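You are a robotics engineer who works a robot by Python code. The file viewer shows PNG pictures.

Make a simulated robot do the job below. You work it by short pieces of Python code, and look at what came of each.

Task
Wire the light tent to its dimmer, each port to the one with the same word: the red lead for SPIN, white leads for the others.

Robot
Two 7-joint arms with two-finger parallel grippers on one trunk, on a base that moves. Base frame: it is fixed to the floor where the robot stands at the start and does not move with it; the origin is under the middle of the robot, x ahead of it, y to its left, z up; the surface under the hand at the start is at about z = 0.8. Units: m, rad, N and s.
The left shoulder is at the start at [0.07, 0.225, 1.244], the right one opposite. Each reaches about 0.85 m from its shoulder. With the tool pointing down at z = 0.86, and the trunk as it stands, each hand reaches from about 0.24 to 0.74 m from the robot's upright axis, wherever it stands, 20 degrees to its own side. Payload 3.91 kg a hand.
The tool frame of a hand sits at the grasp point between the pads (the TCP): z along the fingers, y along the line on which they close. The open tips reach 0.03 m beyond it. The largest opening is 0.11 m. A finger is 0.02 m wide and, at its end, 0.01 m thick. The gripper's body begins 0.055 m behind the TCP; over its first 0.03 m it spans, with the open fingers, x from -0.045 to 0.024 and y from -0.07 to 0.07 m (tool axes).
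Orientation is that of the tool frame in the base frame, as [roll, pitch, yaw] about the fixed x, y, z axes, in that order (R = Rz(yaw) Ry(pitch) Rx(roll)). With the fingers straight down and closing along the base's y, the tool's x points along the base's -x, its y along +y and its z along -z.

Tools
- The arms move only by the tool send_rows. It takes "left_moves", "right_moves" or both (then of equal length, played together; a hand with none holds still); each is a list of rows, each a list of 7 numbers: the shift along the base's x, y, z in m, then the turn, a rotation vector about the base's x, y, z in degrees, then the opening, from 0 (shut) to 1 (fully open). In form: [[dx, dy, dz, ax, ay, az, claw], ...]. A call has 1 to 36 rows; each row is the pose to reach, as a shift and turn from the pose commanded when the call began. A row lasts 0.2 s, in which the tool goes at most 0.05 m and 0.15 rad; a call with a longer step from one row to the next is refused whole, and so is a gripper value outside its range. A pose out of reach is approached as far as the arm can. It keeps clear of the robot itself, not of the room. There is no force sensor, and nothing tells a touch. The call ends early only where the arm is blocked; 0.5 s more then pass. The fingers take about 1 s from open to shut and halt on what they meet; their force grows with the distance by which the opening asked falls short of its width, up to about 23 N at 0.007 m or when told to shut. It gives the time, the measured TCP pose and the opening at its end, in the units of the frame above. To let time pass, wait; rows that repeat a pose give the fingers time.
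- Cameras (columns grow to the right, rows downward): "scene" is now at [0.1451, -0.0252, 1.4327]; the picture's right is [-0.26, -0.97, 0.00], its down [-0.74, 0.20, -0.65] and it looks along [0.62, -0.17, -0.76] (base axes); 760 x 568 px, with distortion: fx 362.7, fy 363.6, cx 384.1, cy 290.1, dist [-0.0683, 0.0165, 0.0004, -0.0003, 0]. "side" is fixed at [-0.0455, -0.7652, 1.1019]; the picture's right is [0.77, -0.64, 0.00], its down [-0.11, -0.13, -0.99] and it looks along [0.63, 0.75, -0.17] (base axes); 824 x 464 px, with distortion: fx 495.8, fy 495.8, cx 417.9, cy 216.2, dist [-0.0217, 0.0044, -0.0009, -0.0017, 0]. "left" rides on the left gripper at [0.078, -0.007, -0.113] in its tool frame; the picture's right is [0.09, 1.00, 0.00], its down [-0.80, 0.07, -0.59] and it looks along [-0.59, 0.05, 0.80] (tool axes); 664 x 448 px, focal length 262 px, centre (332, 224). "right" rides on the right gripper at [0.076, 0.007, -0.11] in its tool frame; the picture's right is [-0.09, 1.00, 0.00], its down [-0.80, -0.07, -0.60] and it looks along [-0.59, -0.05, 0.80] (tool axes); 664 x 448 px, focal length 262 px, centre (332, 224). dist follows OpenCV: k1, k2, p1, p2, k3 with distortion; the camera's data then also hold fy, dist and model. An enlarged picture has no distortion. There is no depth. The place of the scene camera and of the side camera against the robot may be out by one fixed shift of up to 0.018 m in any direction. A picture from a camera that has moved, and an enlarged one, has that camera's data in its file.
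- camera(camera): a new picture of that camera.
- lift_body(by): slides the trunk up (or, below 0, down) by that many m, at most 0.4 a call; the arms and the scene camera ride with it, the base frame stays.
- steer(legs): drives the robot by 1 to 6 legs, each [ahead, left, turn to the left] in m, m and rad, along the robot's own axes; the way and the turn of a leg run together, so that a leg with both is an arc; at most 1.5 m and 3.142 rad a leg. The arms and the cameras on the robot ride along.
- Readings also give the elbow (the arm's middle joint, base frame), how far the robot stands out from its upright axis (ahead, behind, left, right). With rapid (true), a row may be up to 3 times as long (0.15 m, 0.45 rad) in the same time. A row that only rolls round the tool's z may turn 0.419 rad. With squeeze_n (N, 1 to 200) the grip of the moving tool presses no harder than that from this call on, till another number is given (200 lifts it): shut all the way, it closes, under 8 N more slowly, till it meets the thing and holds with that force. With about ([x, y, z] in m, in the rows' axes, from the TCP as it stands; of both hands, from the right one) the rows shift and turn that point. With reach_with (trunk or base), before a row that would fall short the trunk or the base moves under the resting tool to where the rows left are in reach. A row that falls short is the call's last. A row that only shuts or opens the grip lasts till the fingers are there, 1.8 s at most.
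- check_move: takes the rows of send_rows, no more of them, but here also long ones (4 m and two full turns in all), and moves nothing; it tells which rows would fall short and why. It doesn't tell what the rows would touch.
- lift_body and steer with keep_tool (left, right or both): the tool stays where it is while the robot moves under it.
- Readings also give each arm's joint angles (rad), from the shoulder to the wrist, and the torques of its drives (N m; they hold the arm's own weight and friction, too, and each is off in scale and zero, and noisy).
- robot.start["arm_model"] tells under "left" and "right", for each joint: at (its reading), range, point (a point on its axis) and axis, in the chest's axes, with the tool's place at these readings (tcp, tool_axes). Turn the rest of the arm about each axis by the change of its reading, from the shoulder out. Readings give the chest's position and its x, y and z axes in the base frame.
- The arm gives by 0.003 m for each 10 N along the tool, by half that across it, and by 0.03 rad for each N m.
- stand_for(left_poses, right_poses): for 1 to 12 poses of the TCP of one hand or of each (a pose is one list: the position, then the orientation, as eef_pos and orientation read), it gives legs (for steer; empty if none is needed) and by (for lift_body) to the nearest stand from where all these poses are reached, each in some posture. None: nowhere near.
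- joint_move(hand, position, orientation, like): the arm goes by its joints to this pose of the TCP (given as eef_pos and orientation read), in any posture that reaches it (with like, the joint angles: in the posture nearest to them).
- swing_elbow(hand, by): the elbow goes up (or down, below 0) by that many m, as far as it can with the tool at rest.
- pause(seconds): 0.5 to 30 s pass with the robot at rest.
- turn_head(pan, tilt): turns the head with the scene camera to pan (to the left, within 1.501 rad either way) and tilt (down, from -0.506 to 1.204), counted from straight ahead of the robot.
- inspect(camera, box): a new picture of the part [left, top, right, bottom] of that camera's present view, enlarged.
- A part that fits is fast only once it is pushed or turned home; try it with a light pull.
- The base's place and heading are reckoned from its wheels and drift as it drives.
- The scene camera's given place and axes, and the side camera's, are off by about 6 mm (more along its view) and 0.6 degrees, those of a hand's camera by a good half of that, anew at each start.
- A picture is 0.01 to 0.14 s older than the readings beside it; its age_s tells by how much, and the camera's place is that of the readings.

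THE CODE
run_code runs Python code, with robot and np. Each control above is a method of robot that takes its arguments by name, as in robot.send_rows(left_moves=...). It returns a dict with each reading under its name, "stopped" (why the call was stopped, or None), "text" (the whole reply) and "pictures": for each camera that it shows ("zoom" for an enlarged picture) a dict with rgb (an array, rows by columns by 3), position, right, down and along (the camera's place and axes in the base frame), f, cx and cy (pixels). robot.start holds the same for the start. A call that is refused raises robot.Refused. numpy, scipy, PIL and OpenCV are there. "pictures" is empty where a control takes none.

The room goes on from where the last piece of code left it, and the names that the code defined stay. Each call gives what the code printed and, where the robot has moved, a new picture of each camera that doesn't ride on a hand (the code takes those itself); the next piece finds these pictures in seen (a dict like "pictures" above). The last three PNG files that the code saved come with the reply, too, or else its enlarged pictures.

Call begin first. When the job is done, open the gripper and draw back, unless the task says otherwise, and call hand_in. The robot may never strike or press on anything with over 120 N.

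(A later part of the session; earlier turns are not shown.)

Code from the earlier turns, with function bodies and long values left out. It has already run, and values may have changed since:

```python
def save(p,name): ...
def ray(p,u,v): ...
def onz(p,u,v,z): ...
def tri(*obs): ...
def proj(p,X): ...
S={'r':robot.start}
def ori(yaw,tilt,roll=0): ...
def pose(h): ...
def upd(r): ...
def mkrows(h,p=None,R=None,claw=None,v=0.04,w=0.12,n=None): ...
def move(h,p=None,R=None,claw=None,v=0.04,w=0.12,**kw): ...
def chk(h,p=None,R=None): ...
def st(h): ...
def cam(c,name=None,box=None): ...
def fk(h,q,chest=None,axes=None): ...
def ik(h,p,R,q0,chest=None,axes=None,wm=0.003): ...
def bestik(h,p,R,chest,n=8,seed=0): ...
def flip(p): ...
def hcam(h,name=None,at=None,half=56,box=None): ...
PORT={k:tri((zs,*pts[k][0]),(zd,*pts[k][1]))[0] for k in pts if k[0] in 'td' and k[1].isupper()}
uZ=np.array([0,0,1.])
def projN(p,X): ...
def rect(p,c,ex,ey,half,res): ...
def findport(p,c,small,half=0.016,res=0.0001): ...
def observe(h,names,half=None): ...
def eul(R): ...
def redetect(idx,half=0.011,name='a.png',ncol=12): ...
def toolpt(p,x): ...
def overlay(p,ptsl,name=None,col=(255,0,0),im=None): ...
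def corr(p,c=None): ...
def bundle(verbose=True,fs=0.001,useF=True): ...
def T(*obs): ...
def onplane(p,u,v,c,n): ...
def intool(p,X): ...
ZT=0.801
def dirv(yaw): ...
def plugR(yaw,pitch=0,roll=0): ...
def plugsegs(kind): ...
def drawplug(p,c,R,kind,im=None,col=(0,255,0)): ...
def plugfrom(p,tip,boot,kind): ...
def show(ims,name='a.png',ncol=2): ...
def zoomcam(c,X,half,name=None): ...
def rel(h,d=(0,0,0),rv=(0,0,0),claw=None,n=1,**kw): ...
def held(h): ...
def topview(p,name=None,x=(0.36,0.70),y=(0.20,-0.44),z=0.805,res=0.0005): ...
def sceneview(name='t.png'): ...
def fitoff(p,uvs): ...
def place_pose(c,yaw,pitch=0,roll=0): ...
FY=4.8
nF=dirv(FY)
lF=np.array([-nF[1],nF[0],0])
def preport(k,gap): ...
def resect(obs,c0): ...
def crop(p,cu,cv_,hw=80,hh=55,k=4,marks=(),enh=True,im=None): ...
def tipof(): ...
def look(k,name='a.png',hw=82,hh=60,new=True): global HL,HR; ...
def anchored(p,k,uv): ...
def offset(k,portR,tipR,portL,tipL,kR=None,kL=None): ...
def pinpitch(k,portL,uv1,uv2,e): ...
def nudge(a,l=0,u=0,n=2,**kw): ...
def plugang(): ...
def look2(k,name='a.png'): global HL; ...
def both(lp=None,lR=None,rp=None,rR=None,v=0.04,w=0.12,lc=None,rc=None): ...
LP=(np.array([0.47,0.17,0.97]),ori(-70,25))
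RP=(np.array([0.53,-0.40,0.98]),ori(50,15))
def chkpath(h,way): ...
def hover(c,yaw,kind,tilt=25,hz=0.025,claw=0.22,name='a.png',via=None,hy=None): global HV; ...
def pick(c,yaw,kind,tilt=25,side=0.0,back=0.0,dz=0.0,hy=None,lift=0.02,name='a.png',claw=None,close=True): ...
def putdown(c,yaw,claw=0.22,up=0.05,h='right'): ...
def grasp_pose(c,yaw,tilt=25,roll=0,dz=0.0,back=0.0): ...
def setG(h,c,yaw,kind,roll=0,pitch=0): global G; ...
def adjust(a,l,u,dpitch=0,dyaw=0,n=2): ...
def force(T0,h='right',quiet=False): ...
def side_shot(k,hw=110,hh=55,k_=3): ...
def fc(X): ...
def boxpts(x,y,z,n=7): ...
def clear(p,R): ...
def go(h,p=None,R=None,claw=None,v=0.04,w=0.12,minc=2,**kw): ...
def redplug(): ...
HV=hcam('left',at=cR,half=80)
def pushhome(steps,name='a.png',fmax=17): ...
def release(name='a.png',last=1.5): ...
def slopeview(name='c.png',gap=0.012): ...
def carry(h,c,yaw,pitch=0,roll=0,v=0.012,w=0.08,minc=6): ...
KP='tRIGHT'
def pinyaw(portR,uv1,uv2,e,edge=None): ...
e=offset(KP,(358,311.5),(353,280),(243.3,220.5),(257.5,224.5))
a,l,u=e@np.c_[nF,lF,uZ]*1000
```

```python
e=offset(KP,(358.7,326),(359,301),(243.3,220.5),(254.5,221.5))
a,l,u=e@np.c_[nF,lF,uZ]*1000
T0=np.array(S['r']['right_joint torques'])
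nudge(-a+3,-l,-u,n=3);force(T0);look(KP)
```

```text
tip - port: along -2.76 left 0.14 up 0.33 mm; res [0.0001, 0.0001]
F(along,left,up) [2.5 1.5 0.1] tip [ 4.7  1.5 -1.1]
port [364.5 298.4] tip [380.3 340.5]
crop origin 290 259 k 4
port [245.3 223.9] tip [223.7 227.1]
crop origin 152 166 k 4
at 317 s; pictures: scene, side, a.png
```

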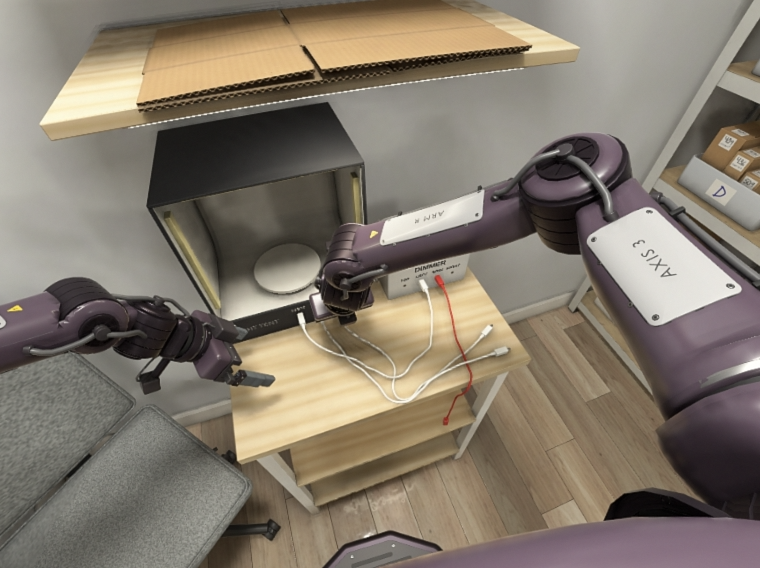

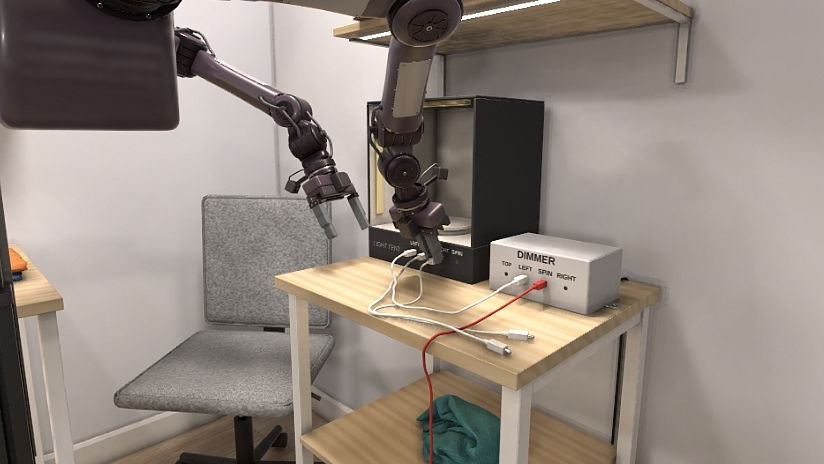

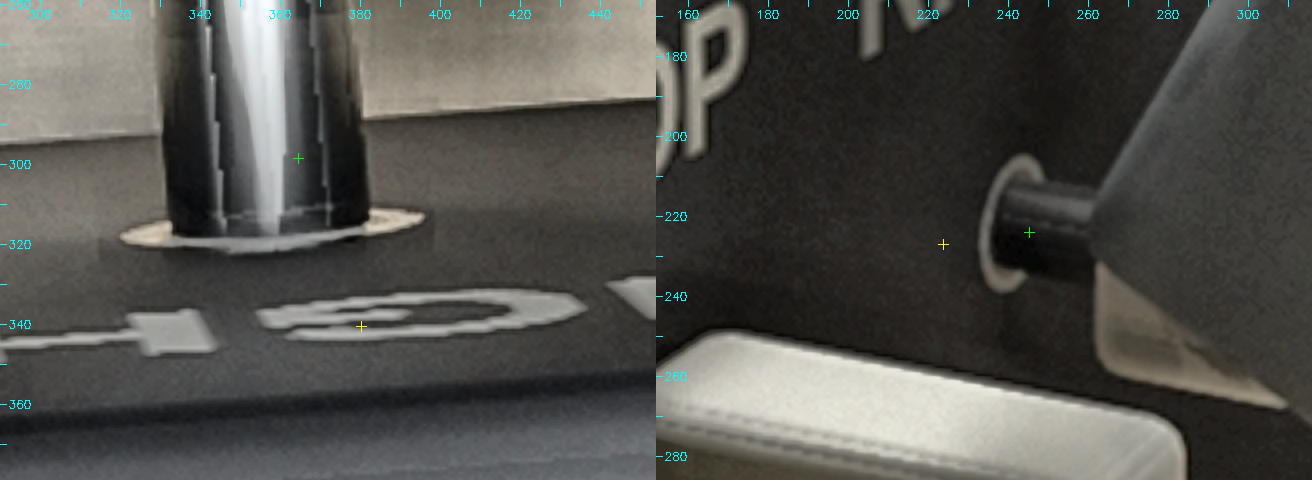

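```python
pushhome((4,4,2.5,1.5))
hcam('right','b.png',at=PORT[KP]-nF*0.008,half=56);
```

```text
F(along,left,up) [ 6.5  1.8 -0.7] tip [ 8.4  1.5 -1. ]
crop origin 153 158 k 3
F(along,left,up) [ 9.9  3.2 -0.6] tip [ 9.6  0.9 -1.8]
crop origin 152 159 k 3
F(along,left,up) [ 8.3  2.2 -0.6] tip [12.5  1.2 -0.9]
crop origin 154 158 k 3
F(along,left,up) [12.3  3.3 -2.7] tip [12.4  1.2 -0.9]
crop origin 152 157 k 3
at 320 s; pictures: scene, side, a.png, b.png
```

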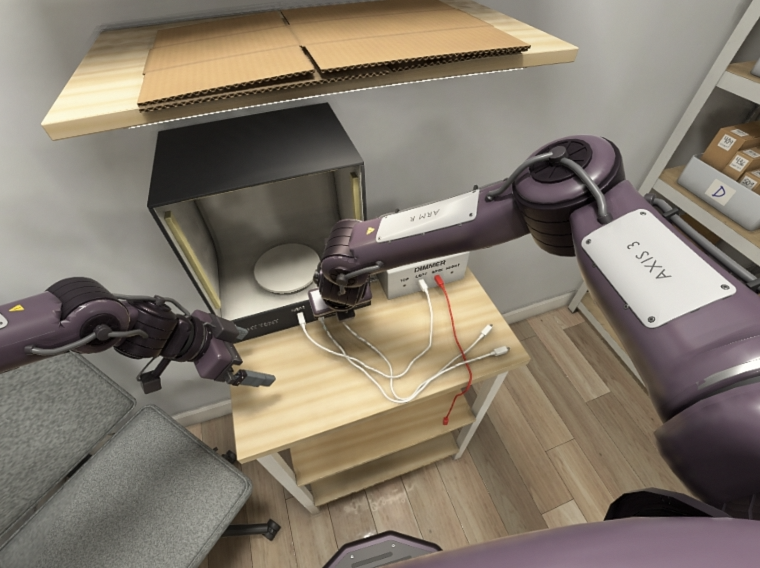

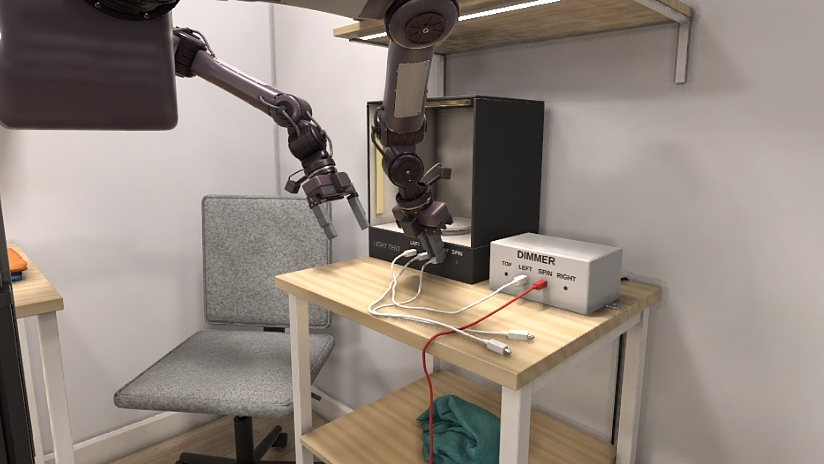

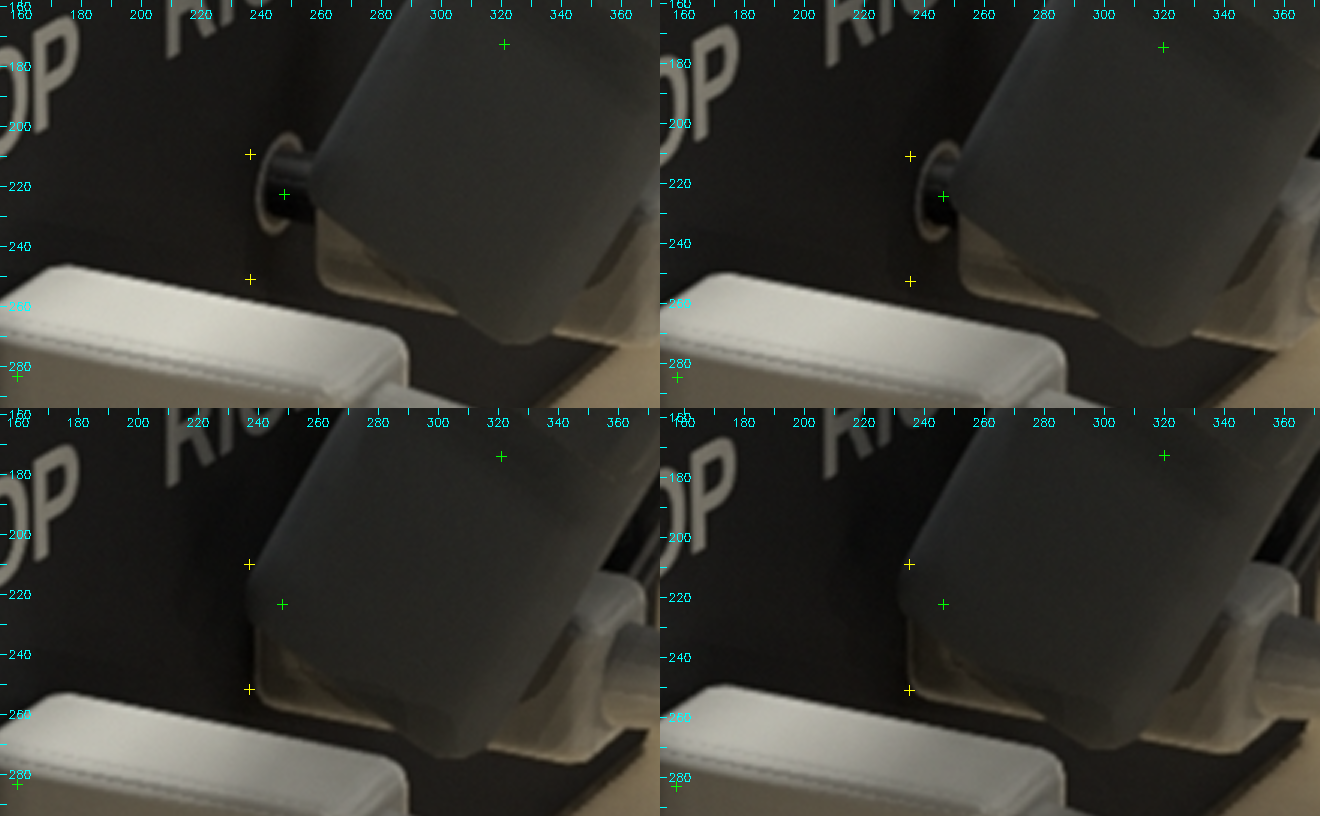

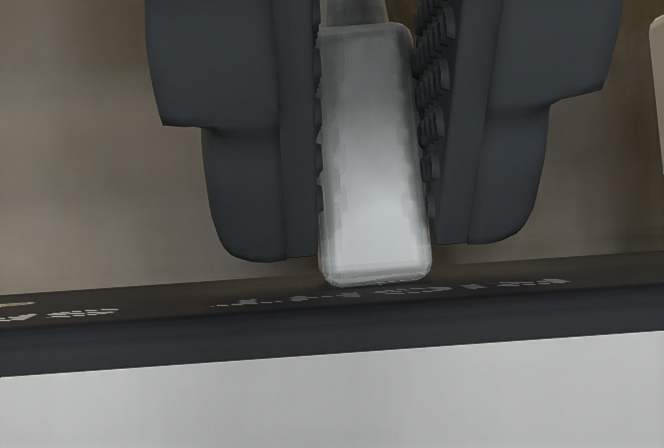

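```python
release(last=2.5)
rel('right',-nF*0.05+uZ*0.02,n=3)
go('right',[0.50,-0.22,0.93],ori(130,-15))
both(*LP,*RP)
sceneview('b.png');cam('side','c.png',[340,240,580,375]);
```

```text
F(along,left,up) [17.5  5.7 -4.7] tip [12.4  1.2 -1. ]
crop origin 150 158 k 3
F(along,left,up) [ 9.4  3.  -1.1] tip [12.5  1.1 -0.9]
right [ 0.5993 -0.0497  0.8977] yaw -174.1 tilt -28.2 roll -0.0 w 0.023 q [1.609, 0.265, -2.108, 1.429, -0.813, -0.332, -0.515] elb [0.3658, -0.2878, 1.28] t 323.4
crop origin 150 156 k 3
at 331 s; pictures: scene, side, a.png, b.png, c.png
```

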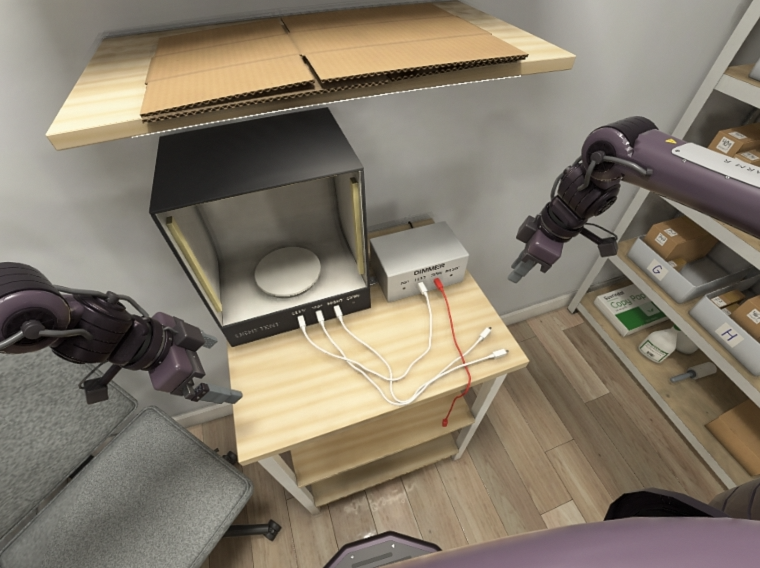

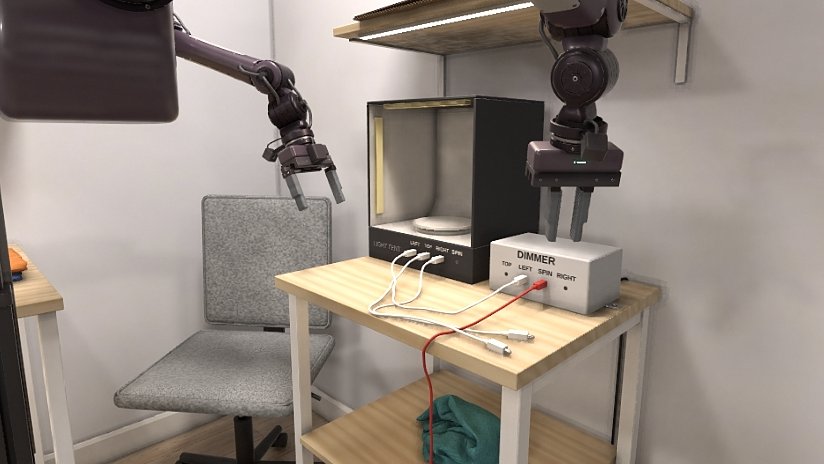

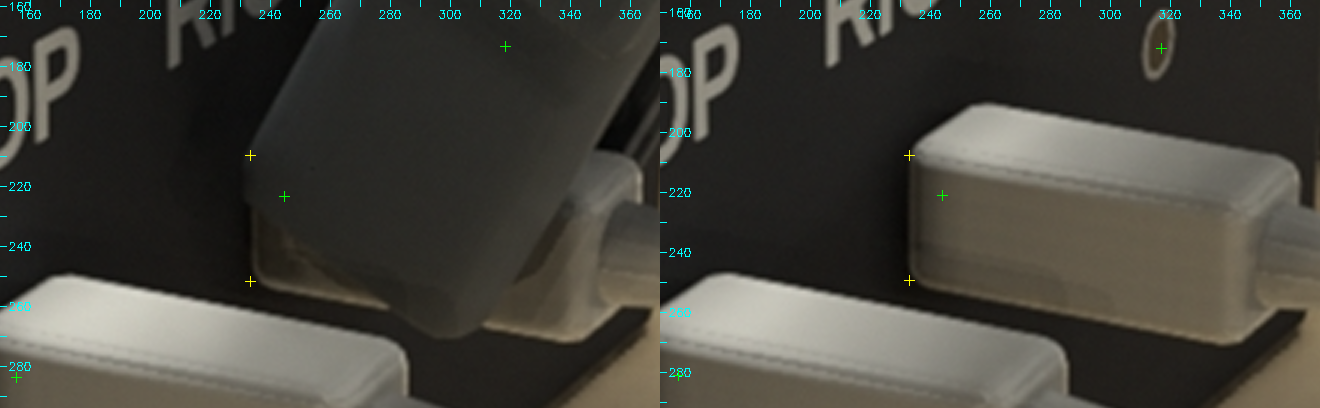

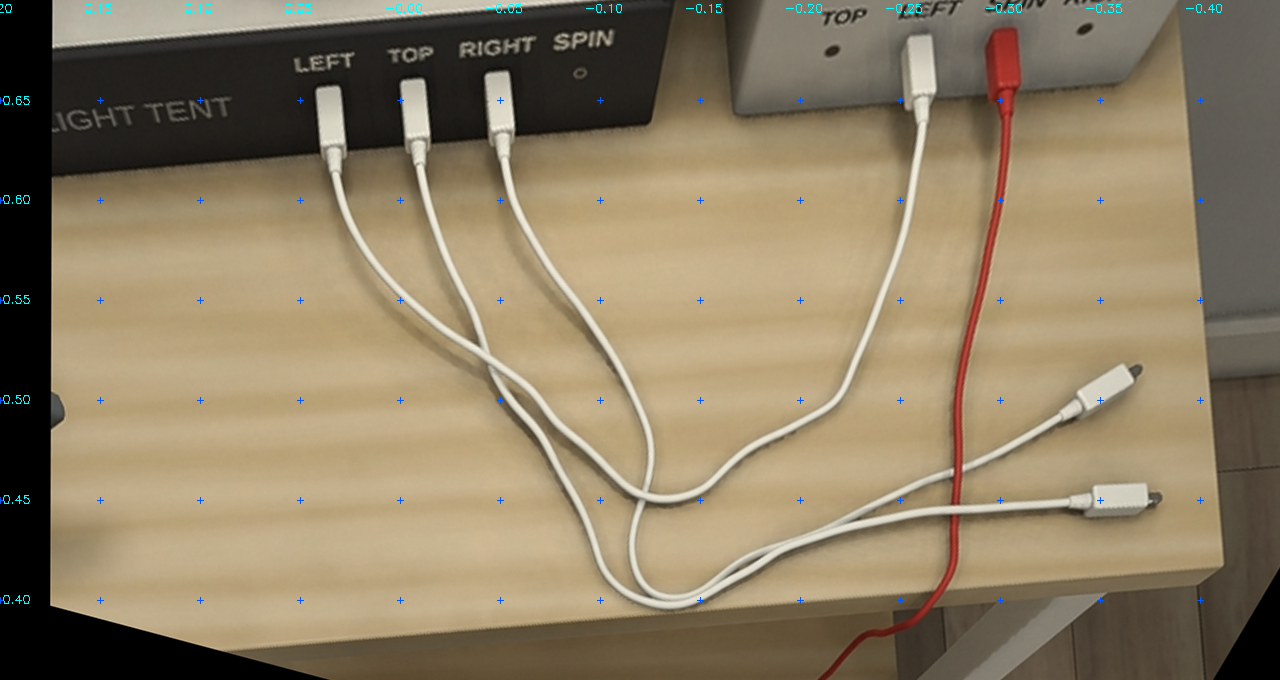

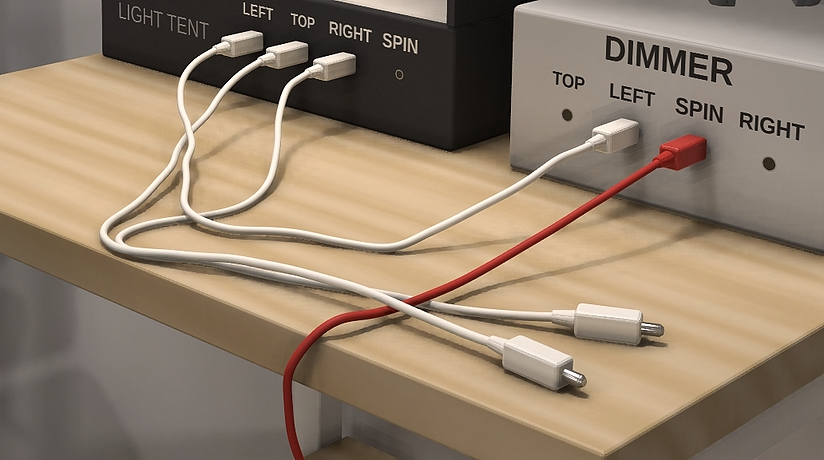

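```python
sceneview('b.png')
print(pose('right'), pose('left'))
```

```text
(array([ 0.5291, -0.3975,  0.9813]), array([[-0.619 , -0.7673,  0.1674],
       [-0.7421,  0.6412,  0.1951],
       [-0.2571, -0.0035, -0.9664]])) (array([0.4711, 0.1711, 0.968 ]), array([[-0.31  ,  0.9394,  0.1463],
       [ 0.8513,  0.3428, -0.3971],
       [-0.4232,  0.0014, -0.906 ]]))
at 331 s; pictures: b.png
```

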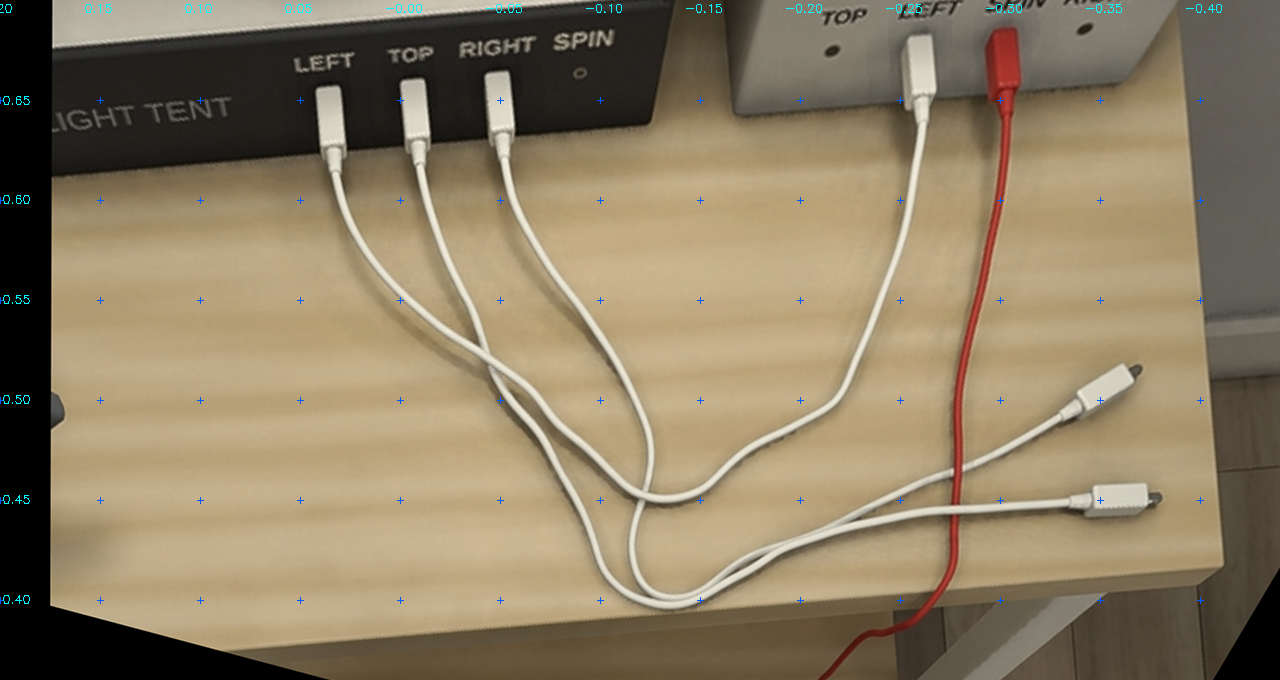

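```python
hover([0.449,-0.359],-87,'w',tilt=-28,hy=93,hz=0.03)
```

```text
right [ 0.4487 -0.3443  0.8638] yaw 93.0 tilt -28.0 roll 0.0 w 0.0239 q [1.494, 0.735, -2.115, 1.611, -1.354, -0.407, 0.908] elb [0.3025, -0.4154, 1.2634] t 334.5
at 335 s; pictures: scene, side, a.png
```

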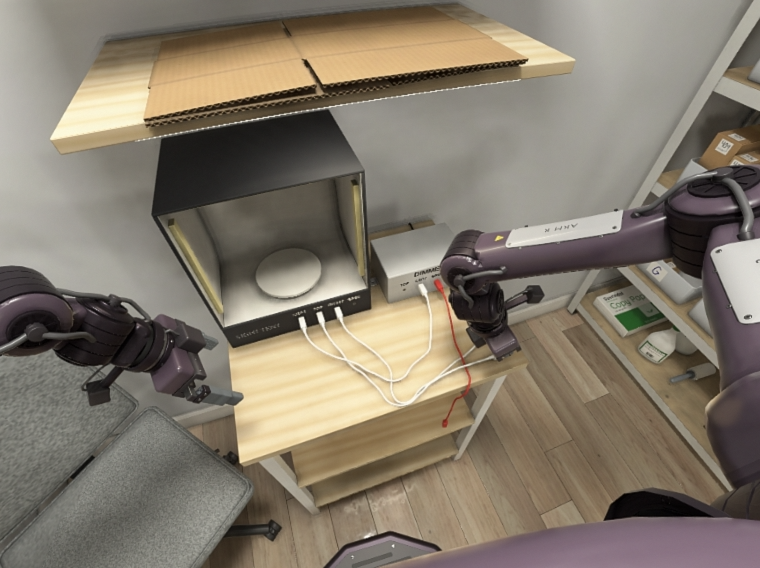

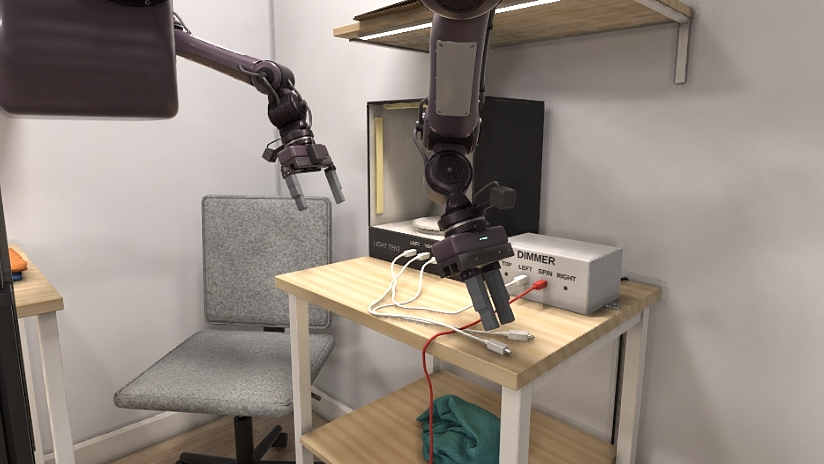

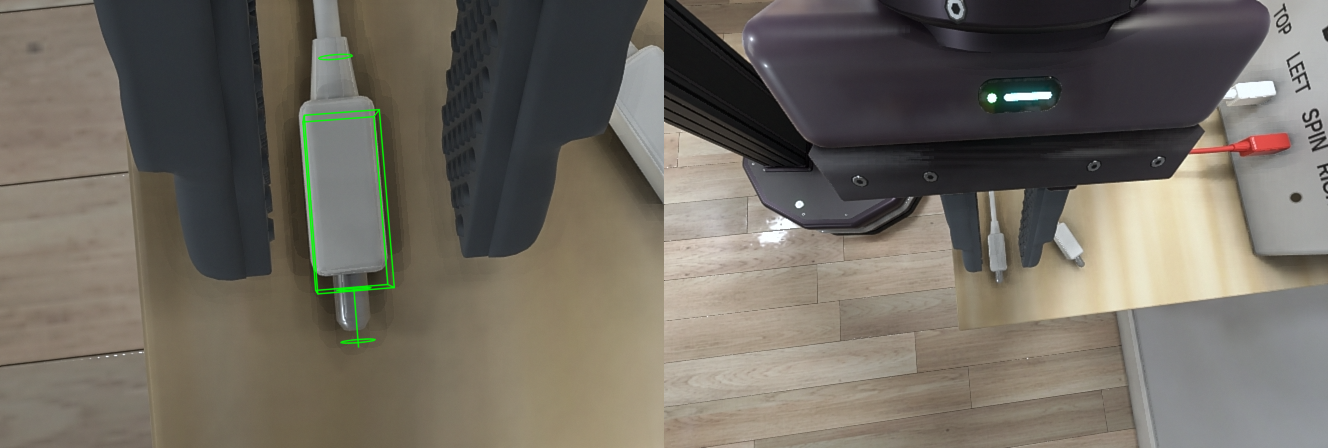

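```python
c,yaw=plugfrom(HV,(353,331),(329,39),'w')
pick(c,yaw,'w',tilt=-28,hy=yaw+180,back=0.0005,claw=0.2,lift=0.04,dz=-0.0003)
```

```text
centre [ 0.4482 -0.3563  0.807 ] yaw -86.8 len 0.0474
right [ 0.4482 -0.3441  0.8315] yaw 93.6 tilt -27.6 roll -0.0 w 0.0221 q [1.424, 0.7, -2.126, 1.532, -1.276, -0.422, 0.867] elb [0.3091, -0.4056, 1.2474] t 336.9
{'c': array([0.0004, 0.    , 0.0279]), 'R': array([[ 0.8856, -0.    ,  0.4644],
       [ 0.    , -1.    ,  0.    ],
       [ 0.4644, -0.    , -0.8856]]), 'k': 'w'}
right [ 0.4479 -0.3439  0.8735] yaw 93.4 tilt -27.6 roll 0.1 w 0.0109 q [1.504, 0.757, -2.091, 1.634, -1.377, -0.405, 0.897] elb [0.2963, -0.4173, 1.2674] t 339.8
at 340 s; pictures: scene, side, a.png
```

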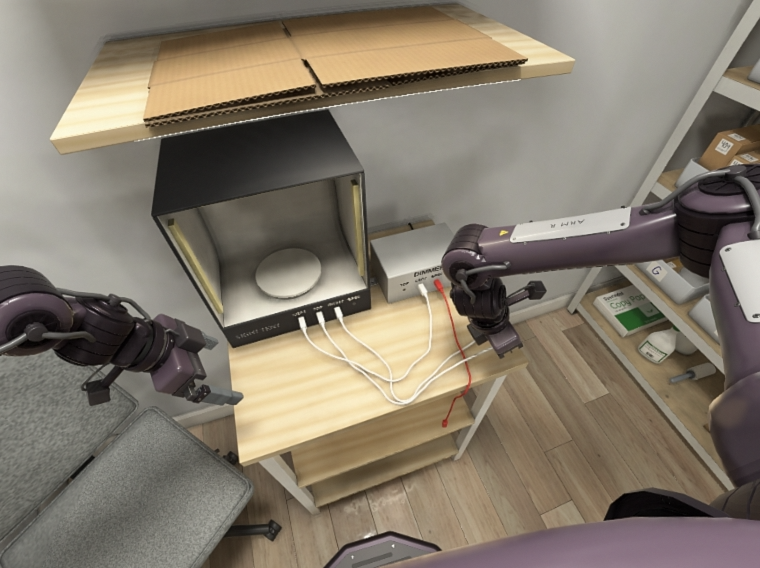

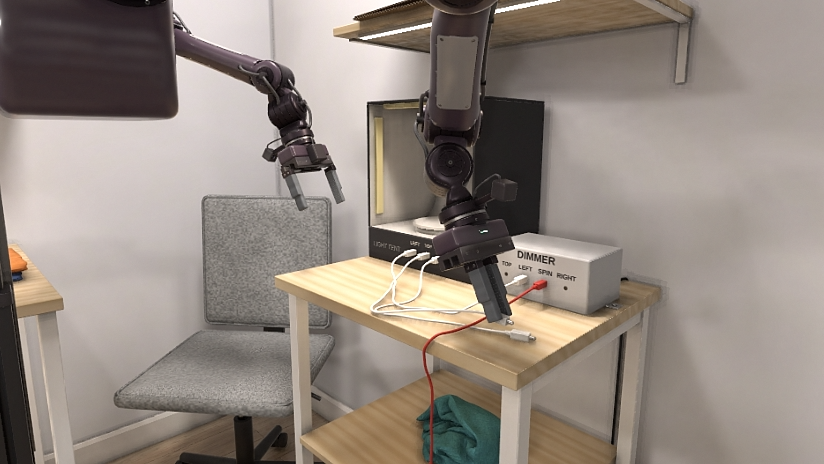

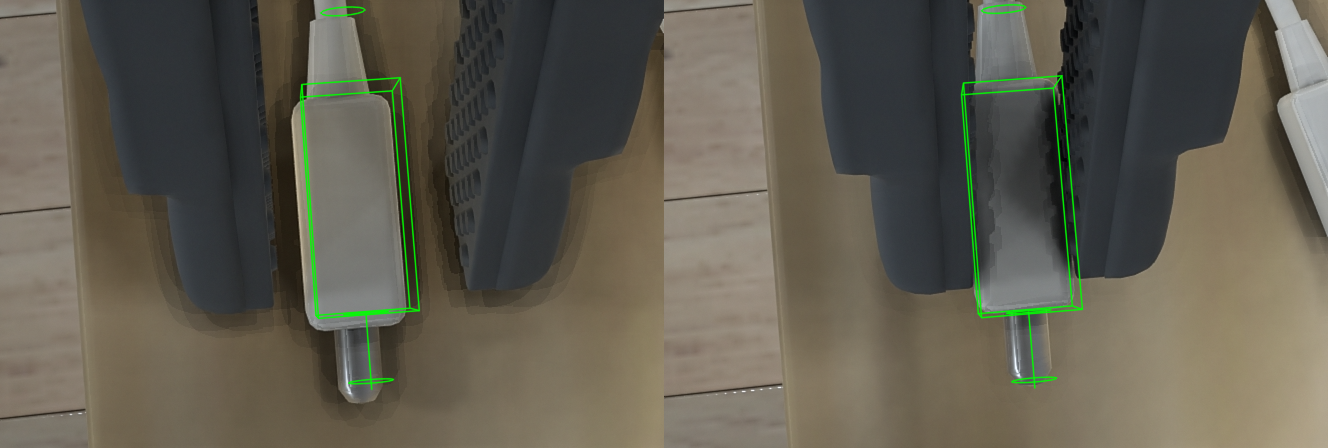

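```python
hc,hR=held('right')
z=zoomcam('side',hc,69)
zz=dict(z); 
show([drawplug(z,hc,hR,'w'),z],'a.png')
```

```text
at 340 s; pictures: a.png
```

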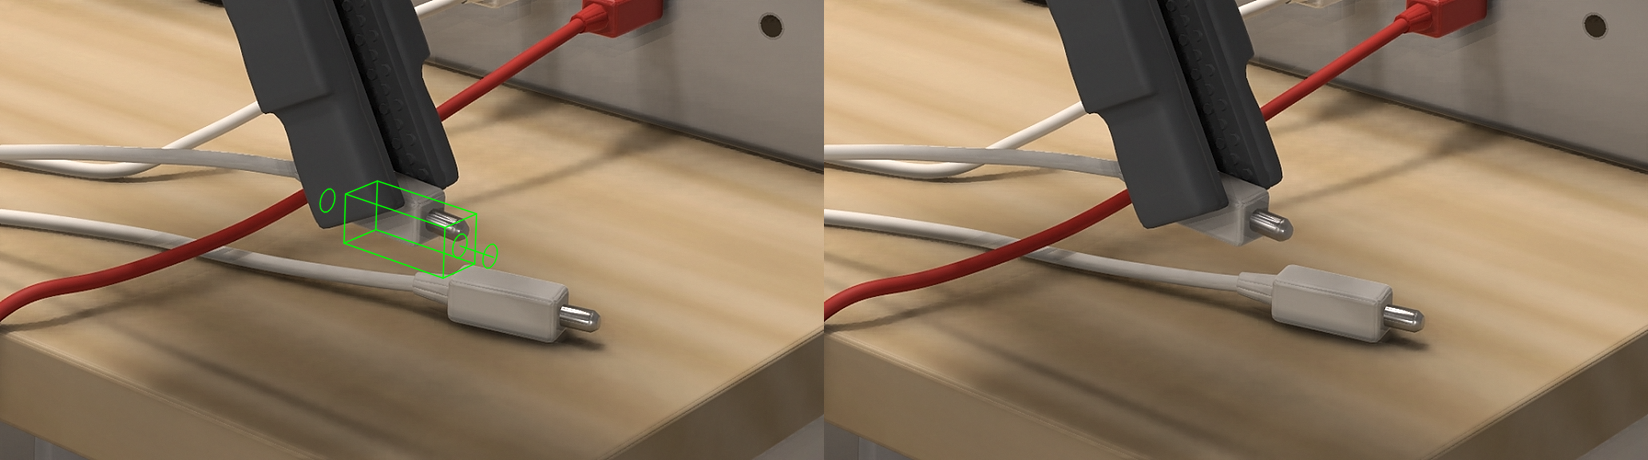

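```python
KP='dTOP'
carry('right',[0.46,-0.345,0.885],-80)
carry('right',[0.52,-0.29,0.89],-45)
carry('right',[0.57,-0.225,0.88],-10)
st('right');sceneview('b.png')
```

```text
right [ 0.5558 -0.2229  0.906 ] yaw 170.5 tilt -27.4 roll -0.1 w 0.0109 q [1.634, 0.731, -2.159, 1.712, -0.799, -0.457, -0.499] elb [0.305, -0.4136, 1.297] t 345.0
at 345 s; pictures: scene, side, b.png
```

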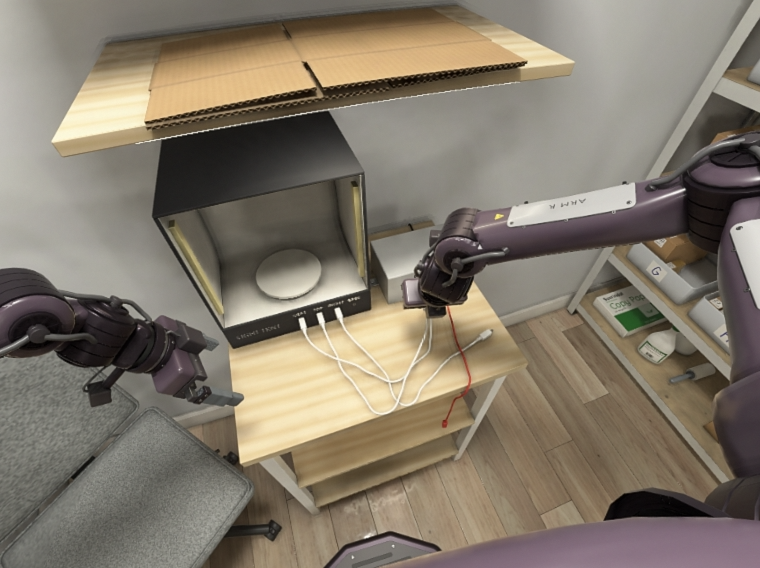

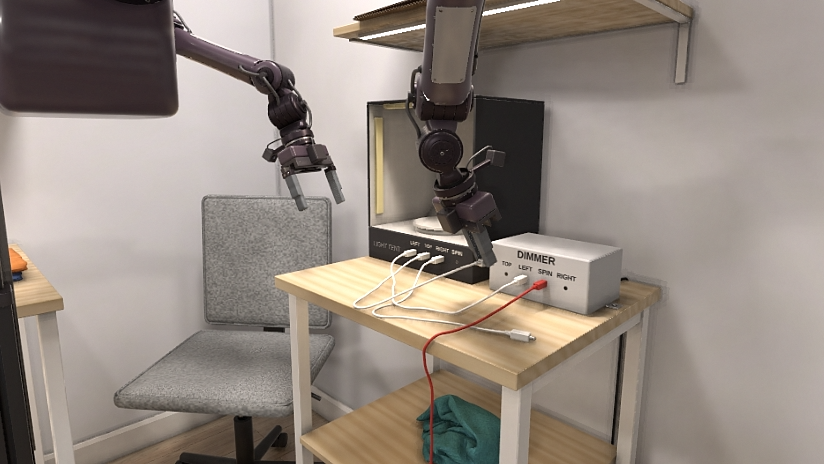

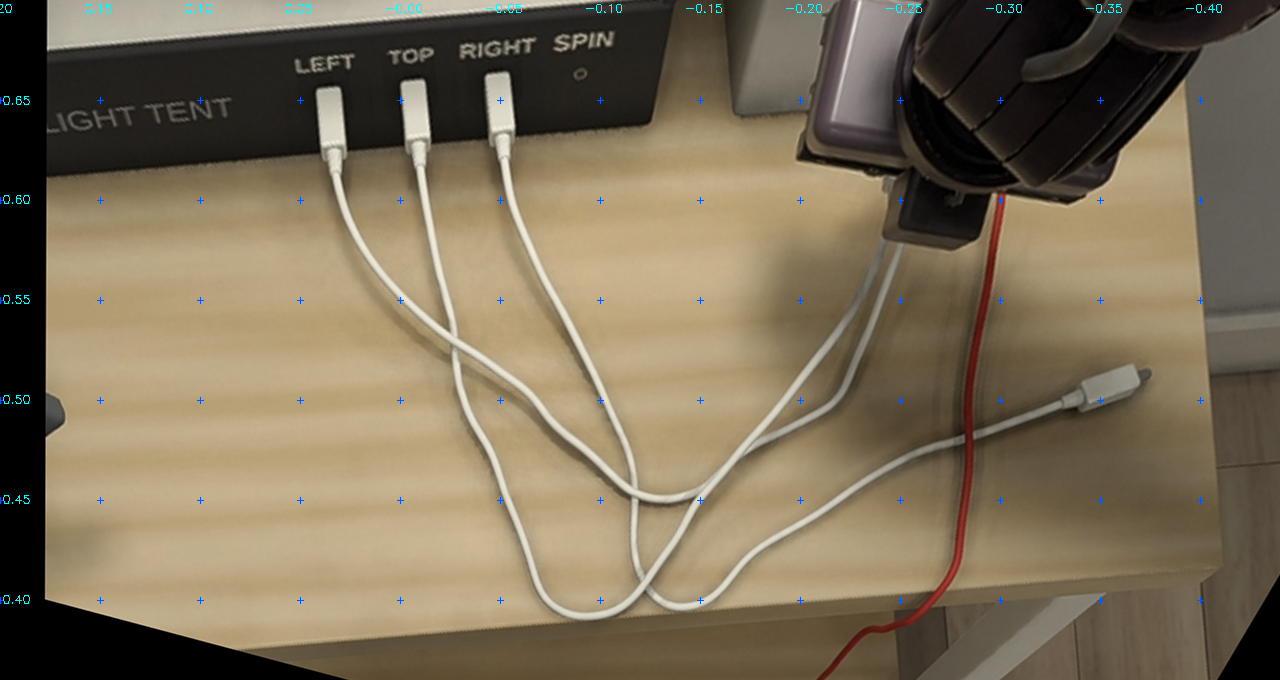

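```python
carry('right',preport(KP,0.03)+[0,0,0.01],FY)
carry('right',preport(KP,0.012),FY)
st('right')
go('left',[0.515,0.0,0.93],ori(-71,30))
go('left',[0.525,-0.035,0.915],ori(-71,30))
st('left')
look(KP);save(HR,'b.png');slopeview('c.png')
```

```text
right [ 0.5967 -0.2097  0.8653] yaw -175.2 tilt -27.6 roll -0.3 w 0.0109 q [1.504, 0.668, -2.142, 1.485, -0.585, -0.321, -0.883] elb [0.3148, -0.4002, 1.2701] t 347.1
left [ 0.5268 -0.0321  0.9146] yaw -71.0 tilt 30.4 roll 0.5 w 0.11 q [1.475, 0.398, -1.944, 1.517, -0.627, -0.007, 1.428] elb [0.3516, 0.325, 1.2629] t 349.9
port [365.1 290.8] tip [332.2 169.2]
crop origin 267 170 k 4
port [244.5 225.3] tip [299.5 238.6]
crop origin 190 172 k 4
crop origin 194 172 k 4
at 350 s; pictures: scene, side, a.png, b.png, c.png
```

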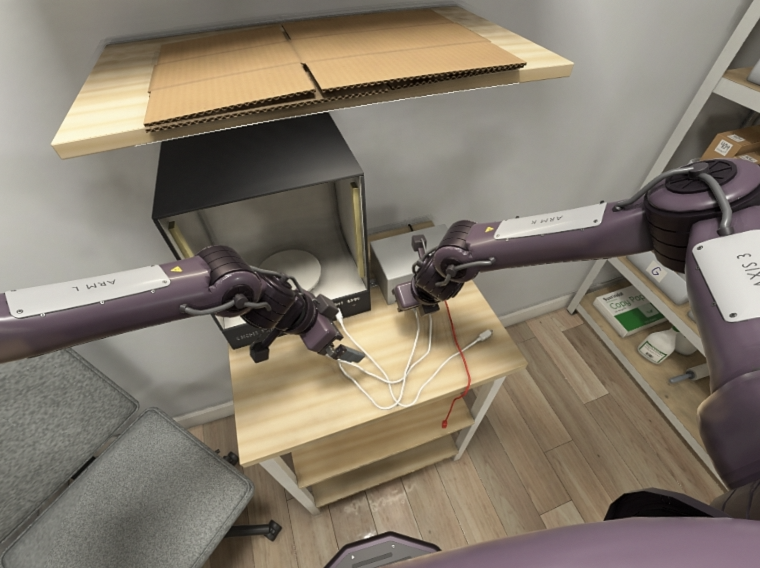

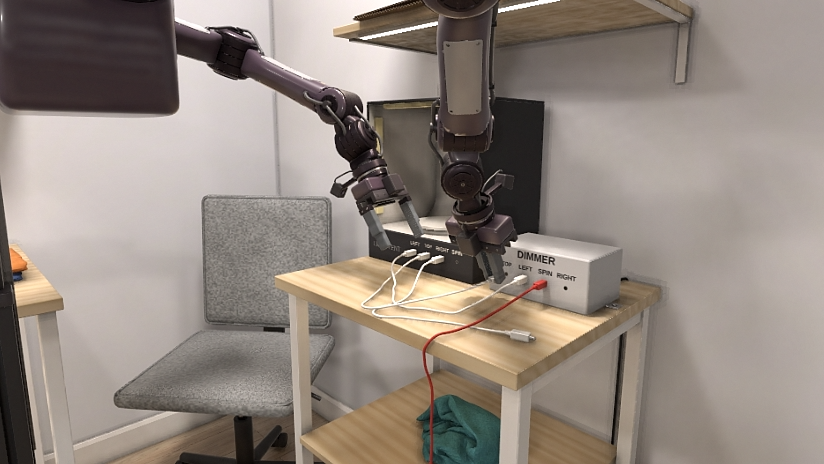

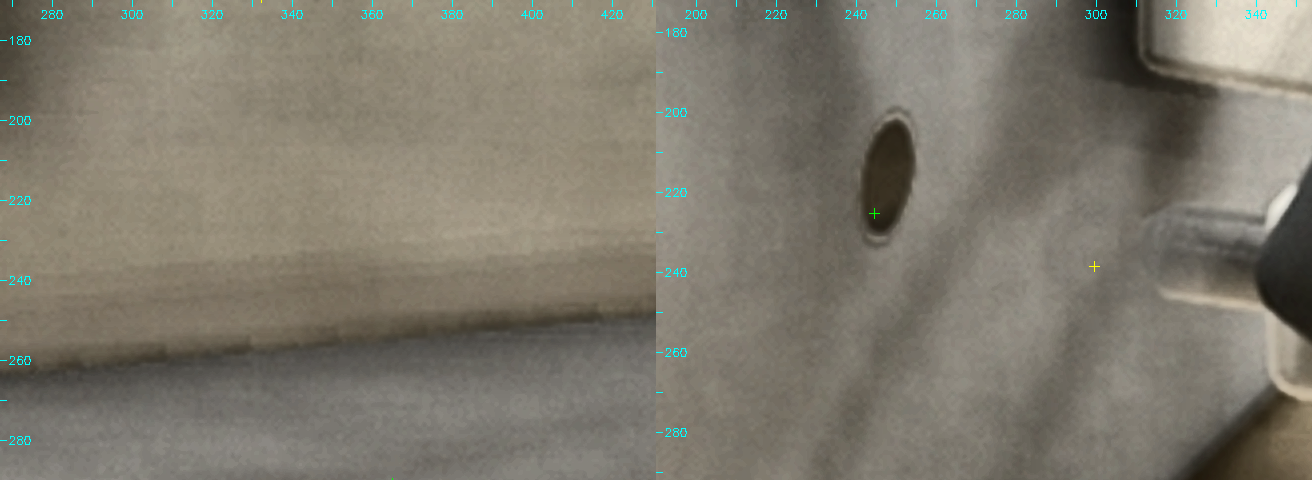

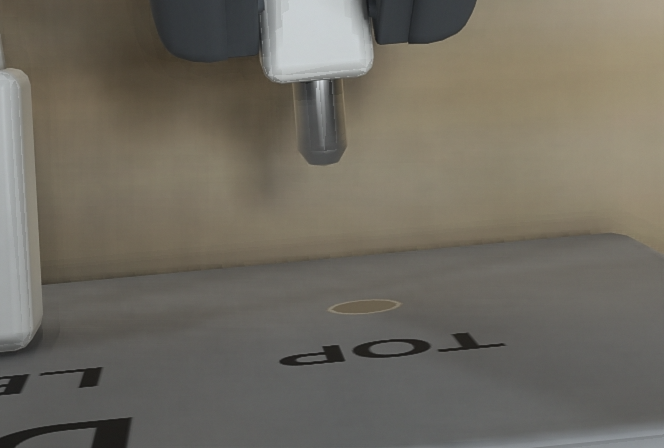

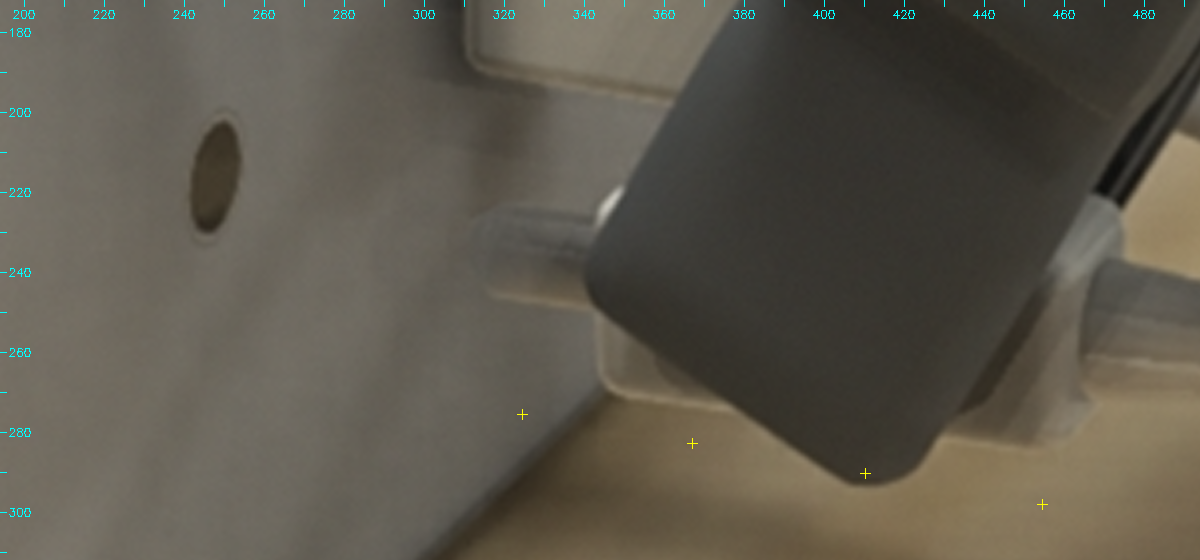

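```python
e=offset(KP,(365,306.5),(323.5,162),(248,216),(312,234))
pinpitch(KP,(248,216),(348,270),(455,283),e+lF*0.006)
pinyaw((365,306.5),(323,160),(318.5,82),e,edge=((45,283),(600,234)))
a,l,u=e@np.c_[nF,lF,uZ]*1000
adjust(-a-4,-l,-u,dpitch=3,n=3)
look(KP);save(HR,'b.png');slopeview('c.png',gap=0.004)
```

```text
tip - port: along -14.54 left -2.80 up -3.05 mm; res [0.0002, 0.0002]
pitch -2.9 deg
pin yaw 3.3
face yaw 4.7
port [369.3 294.1] tip [392.2 276. ]
crop origin 299 225 k 4
port [244.8 225.2] tip [248.7 217.8]
crop origin 165 162 k 4
crop origin 160 166 k 4
at 351 s; pictures: scene, side, a.png, b.png, c.png
```

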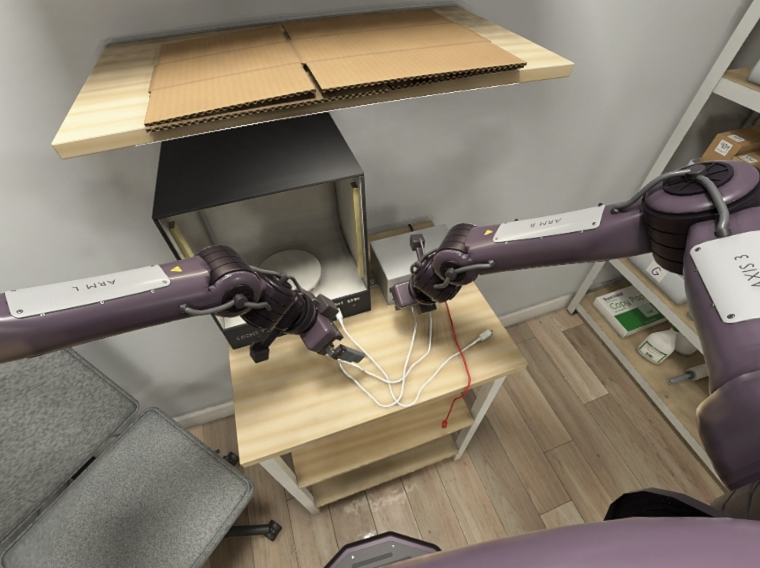

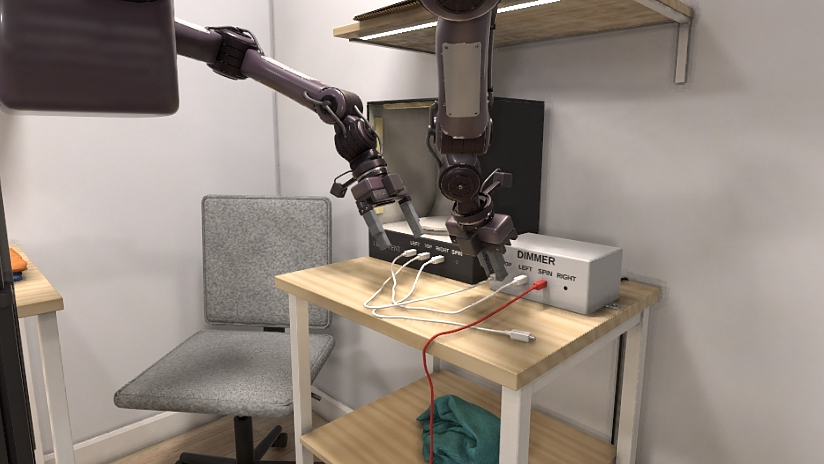

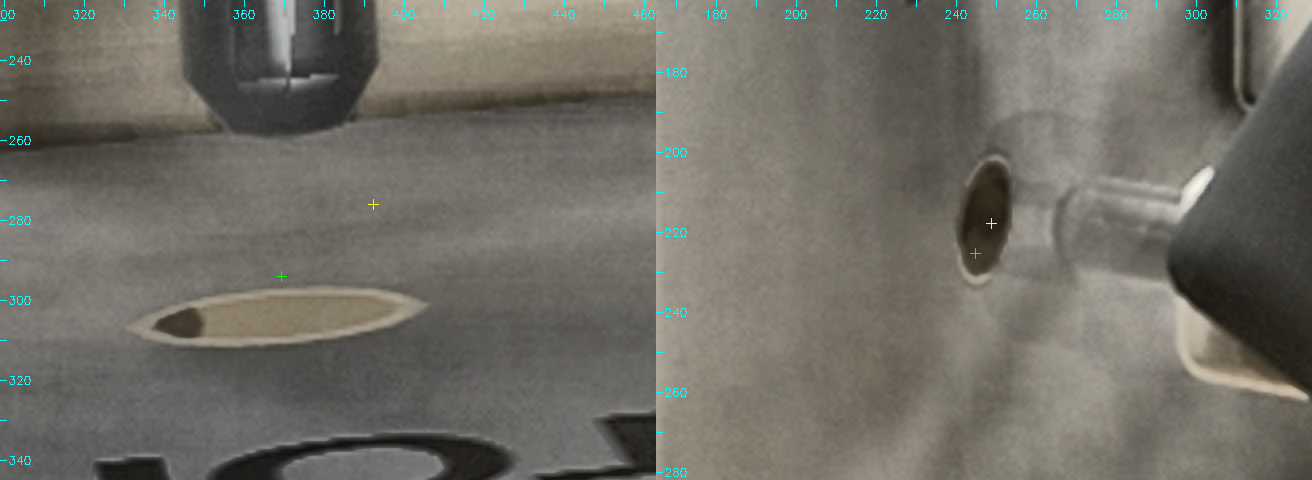

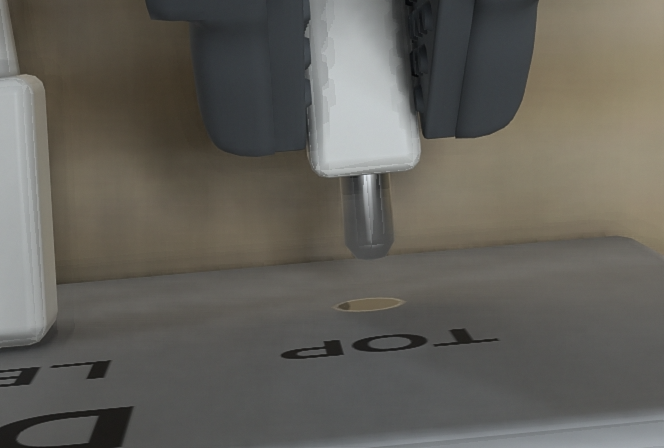

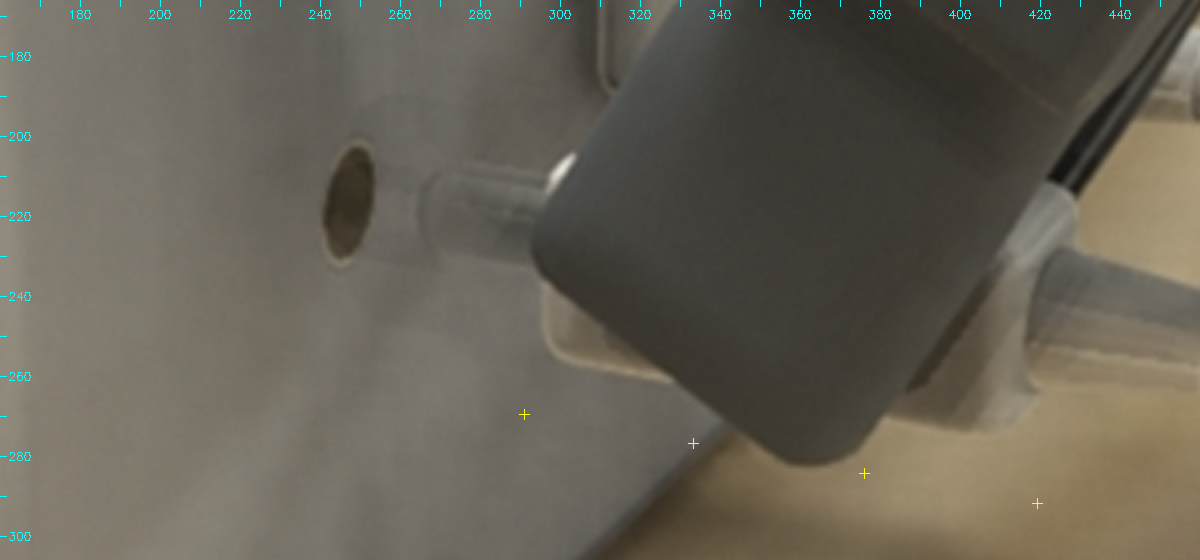

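```python
e=offset(KP,(368.5,304),(371,256),(247.2,216.5),(268,218.7))
pinpitch(KP,(247.2,216.5),(301,256),(407,273.5),e+lF*0.006)
pinyaw((368.5,304),(369.5,243),(364.5,176),e,edge=((60,283),(600,236)))
a,l,u=e@np.c_[nF,lF,uZ]*1000
adjust(-a-2.5,-l,-u,dyaw=0.8,n=2)
look(KP)
```

```text
tip - port: along -5.25 left 0.60 up 0.56 mm; res [0.0001, 0.0001]
pitch -0.3 deg
pin yaw 4.5
face yaw 4.7
port [361.8 298.6] tip [369.  322.8]
crop origin 283 251 k 4
port [245.1 225.2] tip [233.8 221.1]
crop origin 157 163 k 4
at 352 s; pictures: scene, side, a.png
```

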